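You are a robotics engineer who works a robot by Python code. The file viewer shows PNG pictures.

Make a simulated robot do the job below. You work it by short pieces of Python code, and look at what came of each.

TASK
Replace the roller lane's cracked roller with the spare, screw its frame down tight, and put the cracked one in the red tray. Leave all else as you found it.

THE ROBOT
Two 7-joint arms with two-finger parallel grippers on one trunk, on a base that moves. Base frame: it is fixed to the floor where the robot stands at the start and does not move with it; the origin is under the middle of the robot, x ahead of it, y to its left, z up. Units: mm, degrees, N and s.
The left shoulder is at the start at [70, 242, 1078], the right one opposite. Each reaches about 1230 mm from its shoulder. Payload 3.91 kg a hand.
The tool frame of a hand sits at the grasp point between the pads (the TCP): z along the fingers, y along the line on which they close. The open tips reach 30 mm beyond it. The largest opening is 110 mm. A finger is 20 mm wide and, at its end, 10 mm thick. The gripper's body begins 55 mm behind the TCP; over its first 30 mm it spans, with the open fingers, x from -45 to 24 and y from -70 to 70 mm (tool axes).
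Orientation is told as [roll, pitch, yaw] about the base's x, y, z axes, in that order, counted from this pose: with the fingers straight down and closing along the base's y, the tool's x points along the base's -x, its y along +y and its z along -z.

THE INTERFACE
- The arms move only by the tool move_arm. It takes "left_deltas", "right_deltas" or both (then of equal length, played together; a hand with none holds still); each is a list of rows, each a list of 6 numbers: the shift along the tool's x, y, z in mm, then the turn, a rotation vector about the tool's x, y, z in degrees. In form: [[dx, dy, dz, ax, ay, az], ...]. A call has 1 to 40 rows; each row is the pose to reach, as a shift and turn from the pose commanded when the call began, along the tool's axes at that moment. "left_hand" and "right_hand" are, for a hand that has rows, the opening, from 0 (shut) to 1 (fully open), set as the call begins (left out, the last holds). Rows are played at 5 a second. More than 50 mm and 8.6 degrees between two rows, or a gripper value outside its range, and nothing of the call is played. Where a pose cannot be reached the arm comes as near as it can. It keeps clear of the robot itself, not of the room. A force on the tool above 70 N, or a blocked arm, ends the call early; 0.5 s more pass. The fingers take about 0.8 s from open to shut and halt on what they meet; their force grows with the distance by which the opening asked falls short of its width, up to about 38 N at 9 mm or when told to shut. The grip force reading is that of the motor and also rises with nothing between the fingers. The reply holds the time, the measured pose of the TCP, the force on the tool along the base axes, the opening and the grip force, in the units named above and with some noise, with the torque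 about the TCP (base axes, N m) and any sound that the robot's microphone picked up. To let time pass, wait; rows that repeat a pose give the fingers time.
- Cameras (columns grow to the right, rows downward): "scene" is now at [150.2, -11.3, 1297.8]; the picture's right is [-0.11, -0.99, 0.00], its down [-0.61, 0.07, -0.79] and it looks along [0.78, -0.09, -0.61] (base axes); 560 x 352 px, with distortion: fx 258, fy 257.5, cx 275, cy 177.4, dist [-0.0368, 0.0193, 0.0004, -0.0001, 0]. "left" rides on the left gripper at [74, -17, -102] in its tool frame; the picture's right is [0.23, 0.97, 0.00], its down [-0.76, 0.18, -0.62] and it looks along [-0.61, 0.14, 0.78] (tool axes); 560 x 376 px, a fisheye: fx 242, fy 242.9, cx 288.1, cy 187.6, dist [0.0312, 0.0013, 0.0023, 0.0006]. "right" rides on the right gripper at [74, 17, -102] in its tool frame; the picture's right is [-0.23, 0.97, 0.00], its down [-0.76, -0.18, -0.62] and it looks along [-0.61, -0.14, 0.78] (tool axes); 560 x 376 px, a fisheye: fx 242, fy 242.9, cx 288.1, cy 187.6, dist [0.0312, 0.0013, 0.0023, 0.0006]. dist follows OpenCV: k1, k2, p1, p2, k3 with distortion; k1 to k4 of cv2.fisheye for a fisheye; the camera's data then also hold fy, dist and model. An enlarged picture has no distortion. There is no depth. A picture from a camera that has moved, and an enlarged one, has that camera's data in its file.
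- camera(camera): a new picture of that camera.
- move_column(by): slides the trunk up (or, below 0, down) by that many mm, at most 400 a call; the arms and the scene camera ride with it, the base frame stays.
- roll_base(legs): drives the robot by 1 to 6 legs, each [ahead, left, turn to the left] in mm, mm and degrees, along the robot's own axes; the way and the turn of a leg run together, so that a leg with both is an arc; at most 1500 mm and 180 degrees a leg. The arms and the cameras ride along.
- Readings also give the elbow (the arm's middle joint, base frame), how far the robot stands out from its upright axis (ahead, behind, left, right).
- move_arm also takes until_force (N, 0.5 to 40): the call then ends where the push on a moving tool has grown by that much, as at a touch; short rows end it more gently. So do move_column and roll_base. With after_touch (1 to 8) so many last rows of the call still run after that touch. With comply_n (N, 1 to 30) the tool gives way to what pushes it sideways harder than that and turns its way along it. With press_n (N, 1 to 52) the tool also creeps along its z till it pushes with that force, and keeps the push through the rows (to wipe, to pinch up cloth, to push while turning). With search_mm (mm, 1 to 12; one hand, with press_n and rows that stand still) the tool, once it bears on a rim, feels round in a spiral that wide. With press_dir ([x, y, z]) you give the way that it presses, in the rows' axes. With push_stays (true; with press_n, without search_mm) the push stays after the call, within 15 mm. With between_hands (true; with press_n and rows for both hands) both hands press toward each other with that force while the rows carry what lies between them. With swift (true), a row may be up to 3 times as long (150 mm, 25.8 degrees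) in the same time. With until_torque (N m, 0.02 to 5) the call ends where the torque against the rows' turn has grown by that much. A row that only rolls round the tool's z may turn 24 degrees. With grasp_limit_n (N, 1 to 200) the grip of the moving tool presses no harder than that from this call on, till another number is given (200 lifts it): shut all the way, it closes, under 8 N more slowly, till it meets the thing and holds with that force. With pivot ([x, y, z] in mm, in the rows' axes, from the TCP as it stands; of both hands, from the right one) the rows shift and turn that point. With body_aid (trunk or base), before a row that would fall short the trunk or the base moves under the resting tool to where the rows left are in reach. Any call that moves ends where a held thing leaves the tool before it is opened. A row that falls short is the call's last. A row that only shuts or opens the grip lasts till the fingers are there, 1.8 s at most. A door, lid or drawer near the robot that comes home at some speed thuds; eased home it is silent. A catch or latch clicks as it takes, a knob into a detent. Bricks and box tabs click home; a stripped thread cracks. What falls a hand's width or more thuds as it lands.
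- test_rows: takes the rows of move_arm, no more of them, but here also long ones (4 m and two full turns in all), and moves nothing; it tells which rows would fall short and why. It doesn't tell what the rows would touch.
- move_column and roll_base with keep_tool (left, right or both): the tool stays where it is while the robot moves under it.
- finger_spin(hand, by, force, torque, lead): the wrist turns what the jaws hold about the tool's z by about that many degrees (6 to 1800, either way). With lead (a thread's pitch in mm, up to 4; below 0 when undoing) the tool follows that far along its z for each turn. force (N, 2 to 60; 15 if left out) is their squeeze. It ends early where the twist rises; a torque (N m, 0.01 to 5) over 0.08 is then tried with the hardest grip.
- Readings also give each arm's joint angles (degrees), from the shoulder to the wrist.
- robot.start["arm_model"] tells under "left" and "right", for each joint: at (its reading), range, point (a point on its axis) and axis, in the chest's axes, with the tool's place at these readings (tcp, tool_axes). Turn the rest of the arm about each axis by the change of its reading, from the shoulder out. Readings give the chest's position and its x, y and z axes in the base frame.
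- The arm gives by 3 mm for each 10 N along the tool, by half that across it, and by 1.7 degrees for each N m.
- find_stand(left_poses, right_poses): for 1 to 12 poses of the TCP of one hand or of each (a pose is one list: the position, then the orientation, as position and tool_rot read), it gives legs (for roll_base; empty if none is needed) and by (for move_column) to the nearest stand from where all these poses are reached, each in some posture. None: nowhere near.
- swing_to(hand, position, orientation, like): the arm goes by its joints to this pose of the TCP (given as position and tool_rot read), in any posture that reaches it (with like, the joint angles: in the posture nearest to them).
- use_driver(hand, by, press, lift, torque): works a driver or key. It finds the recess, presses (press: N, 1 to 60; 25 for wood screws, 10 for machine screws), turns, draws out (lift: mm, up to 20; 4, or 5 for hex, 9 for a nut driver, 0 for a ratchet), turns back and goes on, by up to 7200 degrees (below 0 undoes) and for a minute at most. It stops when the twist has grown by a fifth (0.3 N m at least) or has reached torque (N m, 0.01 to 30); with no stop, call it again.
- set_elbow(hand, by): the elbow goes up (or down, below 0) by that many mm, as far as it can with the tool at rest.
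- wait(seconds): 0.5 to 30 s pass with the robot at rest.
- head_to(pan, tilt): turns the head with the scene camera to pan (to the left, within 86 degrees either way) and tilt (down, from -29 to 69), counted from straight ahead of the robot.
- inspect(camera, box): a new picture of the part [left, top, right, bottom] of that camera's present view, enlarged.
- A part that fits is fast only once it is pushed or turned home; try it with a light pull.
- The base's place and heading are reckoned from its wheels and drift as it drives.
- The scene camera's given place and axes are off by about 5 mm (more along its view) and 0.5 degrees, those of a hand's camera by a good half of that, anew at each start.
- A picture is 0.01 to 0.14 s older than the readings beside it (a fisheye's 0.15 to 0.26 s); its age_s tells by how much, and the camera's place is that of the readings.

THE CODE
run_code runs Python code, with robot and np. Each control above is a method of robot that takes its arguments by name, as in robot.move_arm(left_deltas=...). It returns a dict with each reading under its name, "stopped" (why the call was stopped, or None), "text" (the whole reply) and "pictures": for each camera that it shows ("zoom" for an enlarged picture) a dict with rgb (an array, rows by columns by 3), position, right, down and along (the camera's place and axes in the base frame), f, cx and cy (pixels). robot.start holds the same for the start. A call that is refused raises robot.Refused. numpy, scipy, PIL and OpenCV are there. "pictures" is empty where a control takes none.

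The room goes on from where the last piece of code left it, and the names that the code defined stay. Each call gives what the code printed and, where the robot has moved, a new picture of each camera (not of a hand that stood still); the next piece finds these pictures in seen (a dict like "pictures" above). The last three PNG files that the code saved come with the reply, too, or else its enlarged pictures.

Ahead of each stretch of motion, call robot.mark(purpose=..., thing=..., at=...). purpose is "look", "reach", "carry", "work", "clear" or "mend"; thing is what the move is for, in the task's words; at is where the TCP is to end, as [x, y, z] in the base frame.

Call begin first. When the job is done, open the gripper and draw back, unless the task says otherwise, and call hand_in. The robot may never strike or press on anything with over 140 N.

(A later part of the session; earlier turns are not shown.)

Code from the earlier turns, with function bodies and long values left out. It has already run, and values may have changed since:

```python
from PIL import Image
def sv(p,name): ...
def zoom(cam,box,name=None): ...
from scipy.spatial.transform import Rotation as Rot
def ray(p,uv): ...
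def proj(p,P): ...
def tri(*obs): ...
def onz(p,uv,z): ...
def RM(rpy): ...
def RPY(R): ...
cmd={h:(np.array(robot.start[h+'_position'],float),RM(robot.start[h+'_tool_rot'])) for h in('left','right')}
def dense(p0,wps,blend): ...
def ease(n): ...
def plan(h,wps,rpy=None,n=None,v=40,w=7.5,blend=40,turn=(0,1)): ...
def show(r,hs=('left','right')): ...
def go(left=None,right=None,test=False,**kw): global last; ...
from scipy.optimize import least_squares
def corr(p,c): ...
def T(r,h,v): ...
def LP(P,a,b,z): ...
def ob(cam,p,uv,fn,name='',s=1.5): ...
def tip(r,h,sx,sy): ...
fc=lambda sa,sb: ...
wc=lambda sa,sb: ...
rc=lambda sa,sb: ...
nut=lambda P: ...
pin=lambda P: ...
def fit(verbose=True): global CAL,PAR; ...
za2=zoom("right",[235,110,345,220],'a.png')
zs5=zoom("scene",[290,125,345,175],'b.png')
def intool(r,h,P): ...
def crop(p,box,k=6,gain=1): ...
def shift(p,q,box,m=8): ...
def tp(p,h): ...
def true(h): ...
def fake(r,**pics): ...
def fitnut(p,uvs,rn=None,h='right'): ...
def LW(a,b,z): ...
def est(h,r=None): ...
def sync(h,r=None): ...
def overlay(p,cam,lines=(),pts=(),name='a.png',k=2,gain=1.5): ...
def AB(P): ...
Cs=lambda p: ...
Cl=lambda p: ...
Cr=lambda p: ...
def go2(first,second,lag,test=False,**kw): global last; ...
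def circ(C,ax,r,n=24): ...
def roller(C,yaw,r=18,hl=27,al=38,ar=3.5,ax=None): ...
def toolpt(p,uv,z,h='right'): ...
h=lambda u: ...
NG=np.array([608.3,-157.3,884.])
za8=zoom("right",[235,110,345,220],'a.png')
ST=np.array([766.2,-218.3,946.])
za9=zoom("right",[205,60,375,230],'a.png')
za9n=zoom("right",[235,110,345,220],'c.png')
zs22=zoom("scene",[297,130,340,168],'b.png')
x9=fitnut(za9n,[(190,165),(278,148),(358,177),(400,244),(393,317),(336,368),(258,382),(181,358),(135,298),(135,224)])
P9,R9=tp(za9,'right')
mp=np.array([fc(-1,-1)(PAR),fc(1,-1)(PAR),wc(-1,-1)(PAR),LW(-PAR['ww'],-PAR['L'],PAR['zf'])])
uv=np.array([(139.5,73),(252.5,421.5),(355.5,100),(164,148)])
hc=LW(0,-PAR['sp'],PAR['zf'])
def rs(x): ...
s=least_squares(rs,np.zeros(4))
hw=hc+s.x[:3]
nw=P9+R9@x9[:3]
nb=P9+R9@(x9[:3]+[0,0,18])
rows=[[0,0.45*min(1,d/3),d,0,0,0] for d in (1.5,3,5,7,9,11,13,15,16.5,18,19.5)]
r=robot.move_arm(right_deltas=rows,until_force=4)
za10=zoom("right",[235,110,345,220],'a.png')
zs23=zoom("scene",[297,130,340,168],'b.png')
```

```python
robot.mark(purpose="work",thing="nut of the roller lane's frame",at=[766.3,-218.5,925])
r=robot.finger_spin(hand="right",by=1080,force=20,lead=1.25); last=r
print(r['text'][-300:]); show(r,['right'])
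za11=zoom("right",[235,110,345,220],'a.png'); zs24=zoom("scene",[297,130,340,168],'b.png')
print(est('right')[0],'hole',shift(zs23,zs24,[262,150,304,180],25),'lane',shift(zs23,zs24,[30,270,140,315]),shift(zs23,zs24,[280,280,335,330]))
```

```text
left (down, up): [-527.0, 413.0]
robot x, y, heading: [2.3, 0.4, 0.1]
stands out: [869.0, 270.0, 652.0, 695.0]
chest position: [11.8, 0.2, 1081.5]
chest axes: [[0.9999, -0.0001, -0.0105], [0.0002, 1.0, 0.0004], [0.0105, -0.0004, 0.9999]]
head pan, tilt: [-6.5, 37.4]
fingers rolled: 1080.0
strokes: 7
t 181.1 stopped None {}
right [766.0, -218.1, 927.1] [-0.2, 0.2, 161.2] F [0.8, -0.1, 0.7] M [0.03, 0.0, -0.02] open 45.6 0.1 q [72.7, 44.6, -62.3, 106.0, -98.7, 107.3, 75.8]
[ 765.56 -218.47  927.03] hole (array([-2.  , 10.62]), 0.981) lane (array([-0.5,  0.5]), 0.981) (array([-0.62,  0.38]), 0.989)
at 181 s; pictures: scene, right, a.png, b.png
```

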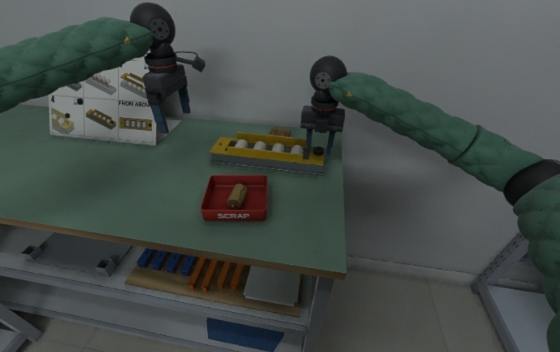

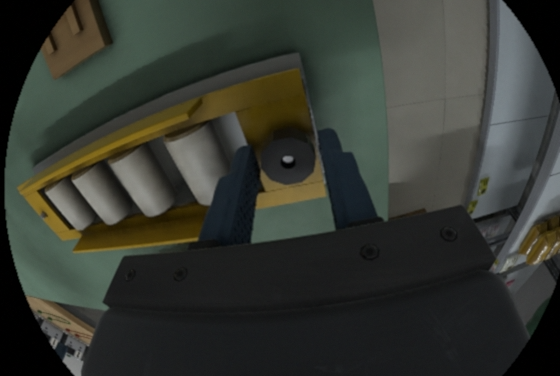

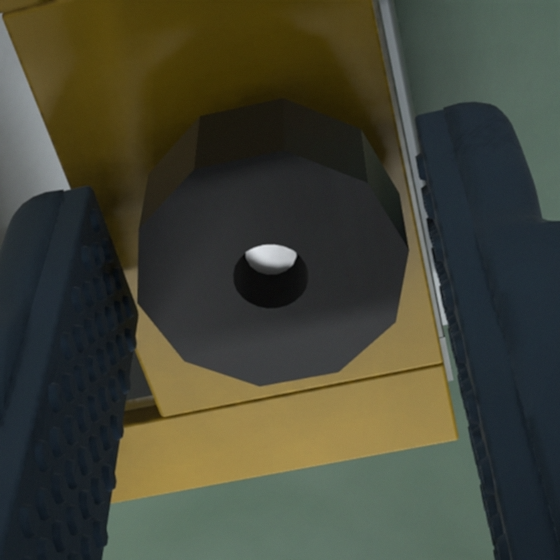

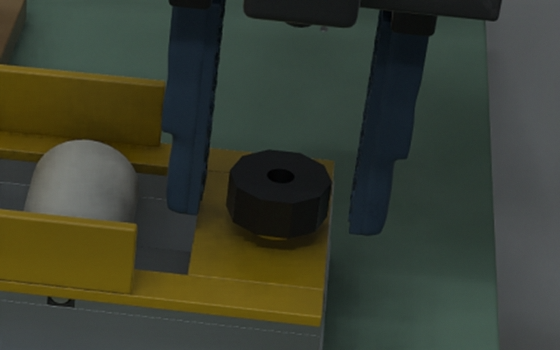

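```python
robot.mark(purpose="work",thing="nut of the roller lane's frame",at=[766,-218.4,925.5])
r=robot.finger_spin(hand="right",by=720,force=25,torque=0.7,lead=1.25); last=r
print(r['text']); 
za12=zoom("right",[235,110,345,220],'a.png'); zs25=zoom("scene",[297,130,340,168],'b.png'); zs26=zoom("scene",[205,115,335,180],'c.png')
print(est('right')[0],'hole',shift(zs23,zs25,[262,150,304,180],25),'lane',shift(zs23,zs25,[30,270,140,315]),shift(zs23,zs25,[280,280,335,330]))
```

```text
time: 211.5
left_position: [799.7, 165.8, 1030.7]
left_tool_rot: [0.3, 0.1, 72.0]
left_ft_force: [0.2, 0.2, 0.2]
left_mean force: [-0.03, -0.11, 0.31]
left_moment: [0.02, 0.02, -0.01]
left_opening: 109.8
left_grasp_force: 0.0
left_joint angles: [94.1, 40.2, -79.7, 98.4, -85.2, 102.3, -49.0]
left_elbow: [507.6, 564.5, 1119.7]
right_position: [766.7, -220.2, 925.3]
right_tool_rot: [-0.1, 0.5, 157.8]
right_ft_force: [0.2, 0.3, -0.1]
right_mean force: [0.27, 0.77, -0.95]
right_moment: [0.01, -0.01, 0.02]
right_opening: 46.7
right_grasp_force: 0.1
right_joint angles: [71.1, 44.1, -60.4, 106.2, -100.0, 108.5, 78.8]
right_elbow: [463.6, -596.3, 964.2]
trunk travel left (down, up): [-527.0, 413.0]
robot x, y, heading: [2.3, 0.4, 0.1]
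stands out: [869.0, 270.0, 652.0, 693.0]
chest position: [11.7, 0.3, 1081.4]
chest axes: [[0.9999, -0.0001, -0.0104], [0.0001, 1.0, 0.0004], [0.0104, -0.0004, 0.9999]]
head pan, tilt: [-6.5, 37.4]
fingers rolled: 421.0
strokes: 5
stopped: the twist at the wrist rose to the torque asked for
[ 766.34 -219.04  925.28] hole (array([-1.5 , 13.88]), 0.982) lane (array([0.38, 0.25]), 0.984) (array([0.38, 0.12]), 0.989)
at 212 s; pictures: scene, right, a.png, b.png, c.png
```

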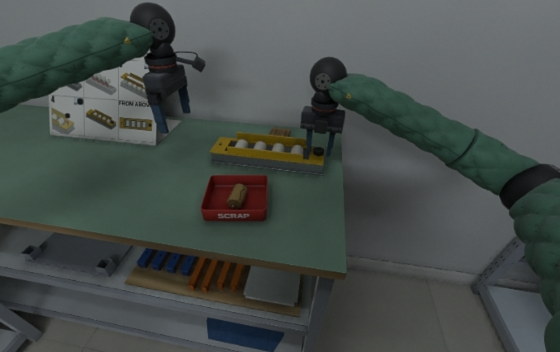

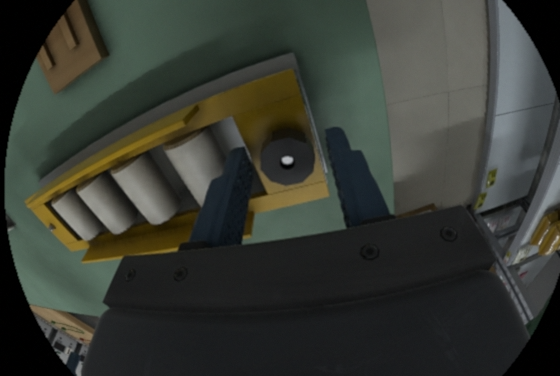

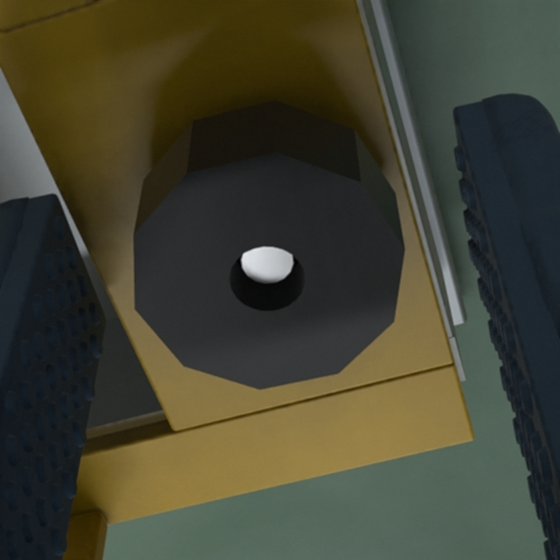

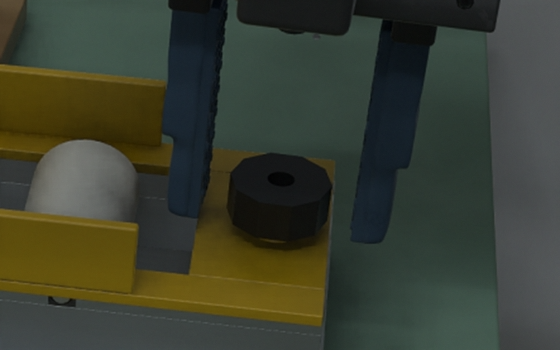

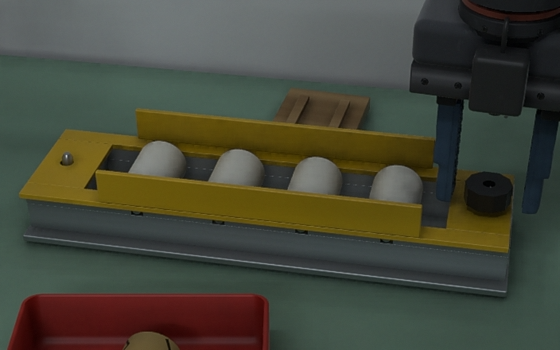

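```python
zs27=zoom("scene",[290,125,345,175])
print('hole',shift(zs5,zs27,[270,152,304,174]),'slot',shift(zs5,zs27,[105,250,140,275]),'base corner',shift(zs5,zs27,[295,315,330,341]))
Image.fromarray(np.hstack([crop(zs5,[235,130,340,280],4,2),crop(zs27,[235,130,340,280],4,2)])).save('a.png')
Image.fromarray(np.hstack([crop(za2,[226,235,326,335],5,1.5),crop(za12,[218,229,318,329],5,1.2)])).save('b.png')
```

```text
hole (array([0.75, 7.75]), 0.983) slot (array([0.88, 7.5 ]), 0.934) base corner (array([0.75, 7.  ]), 0.988)
at 212 s; pictures: a.png, b.png
```

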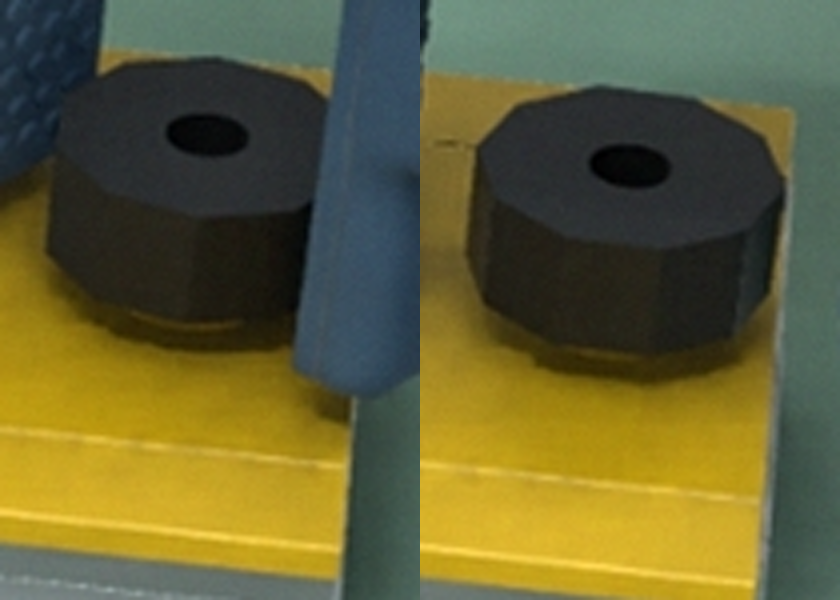

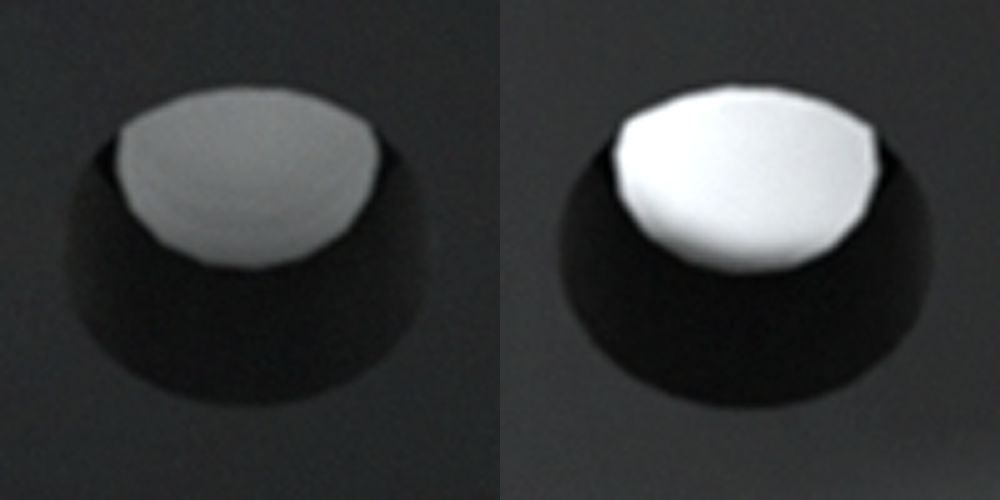

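```python
sync('right'); p0=cmd['right'][0]; E=np.array([725,-300,1035.])
robot.mark(purpose="clear",thing="nut of the roller lane's frame",at=list(E))
r=go(right=dict(wps=[p0+[0,0,80],E],v=28,blend=45,open=55))
zoom("scene",[200,110,340,190],'a.png'); zoom("scene",[190,165,280,225],'b.png'); zoom("scene",[205,125,265,170],'c.png');
```

```text
t 213.6 stopped None {}
right [724.3, -300.8, 1031.8] [-0.2, 0.4, 157.8] F [-0.1, 0.1, 0.9] M [0.0, -0.02, -0.02] open 54.6 0.0 q [91.4, 56.1, -75.3, 109.8, -84.7, 104.1, 76.5]
at 214 s; pictures: scene, right, a.png, b.png, c.png
```

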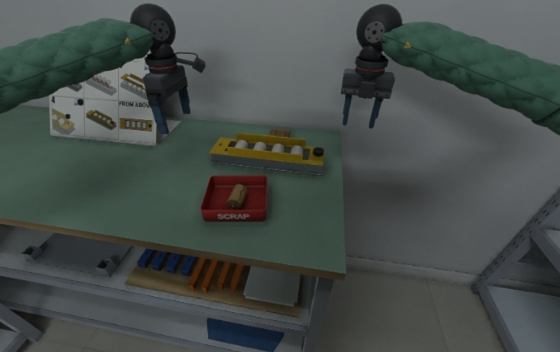

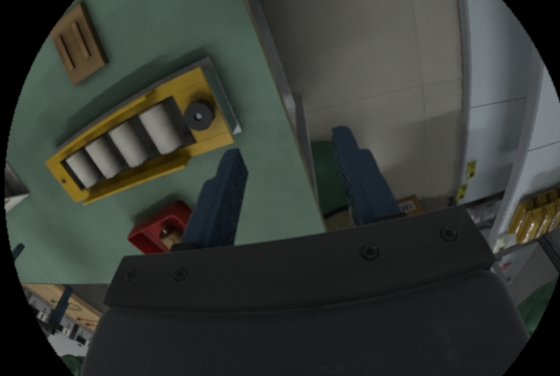

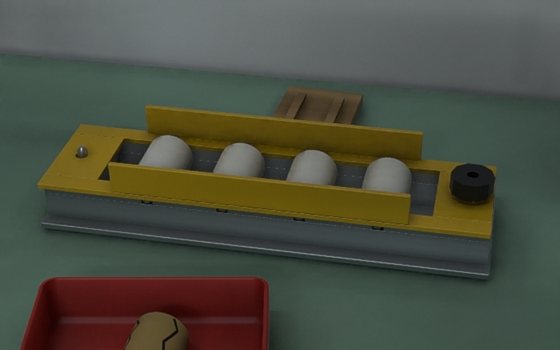

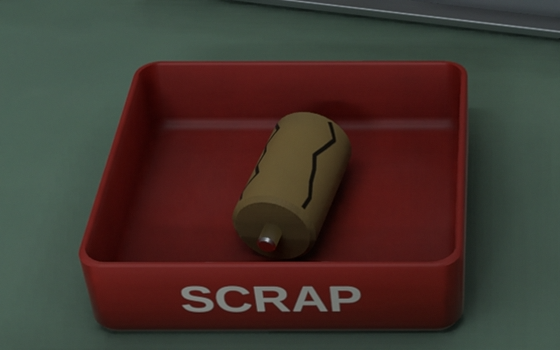

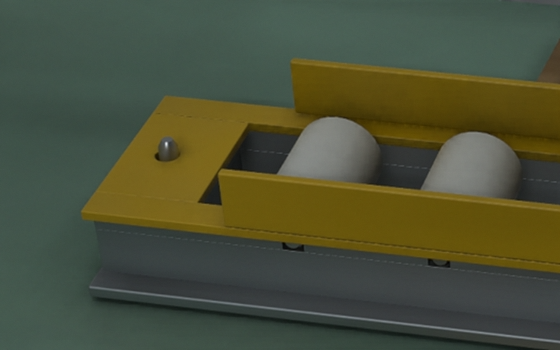

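Request:
hand_in()

```text
Handed in.
```

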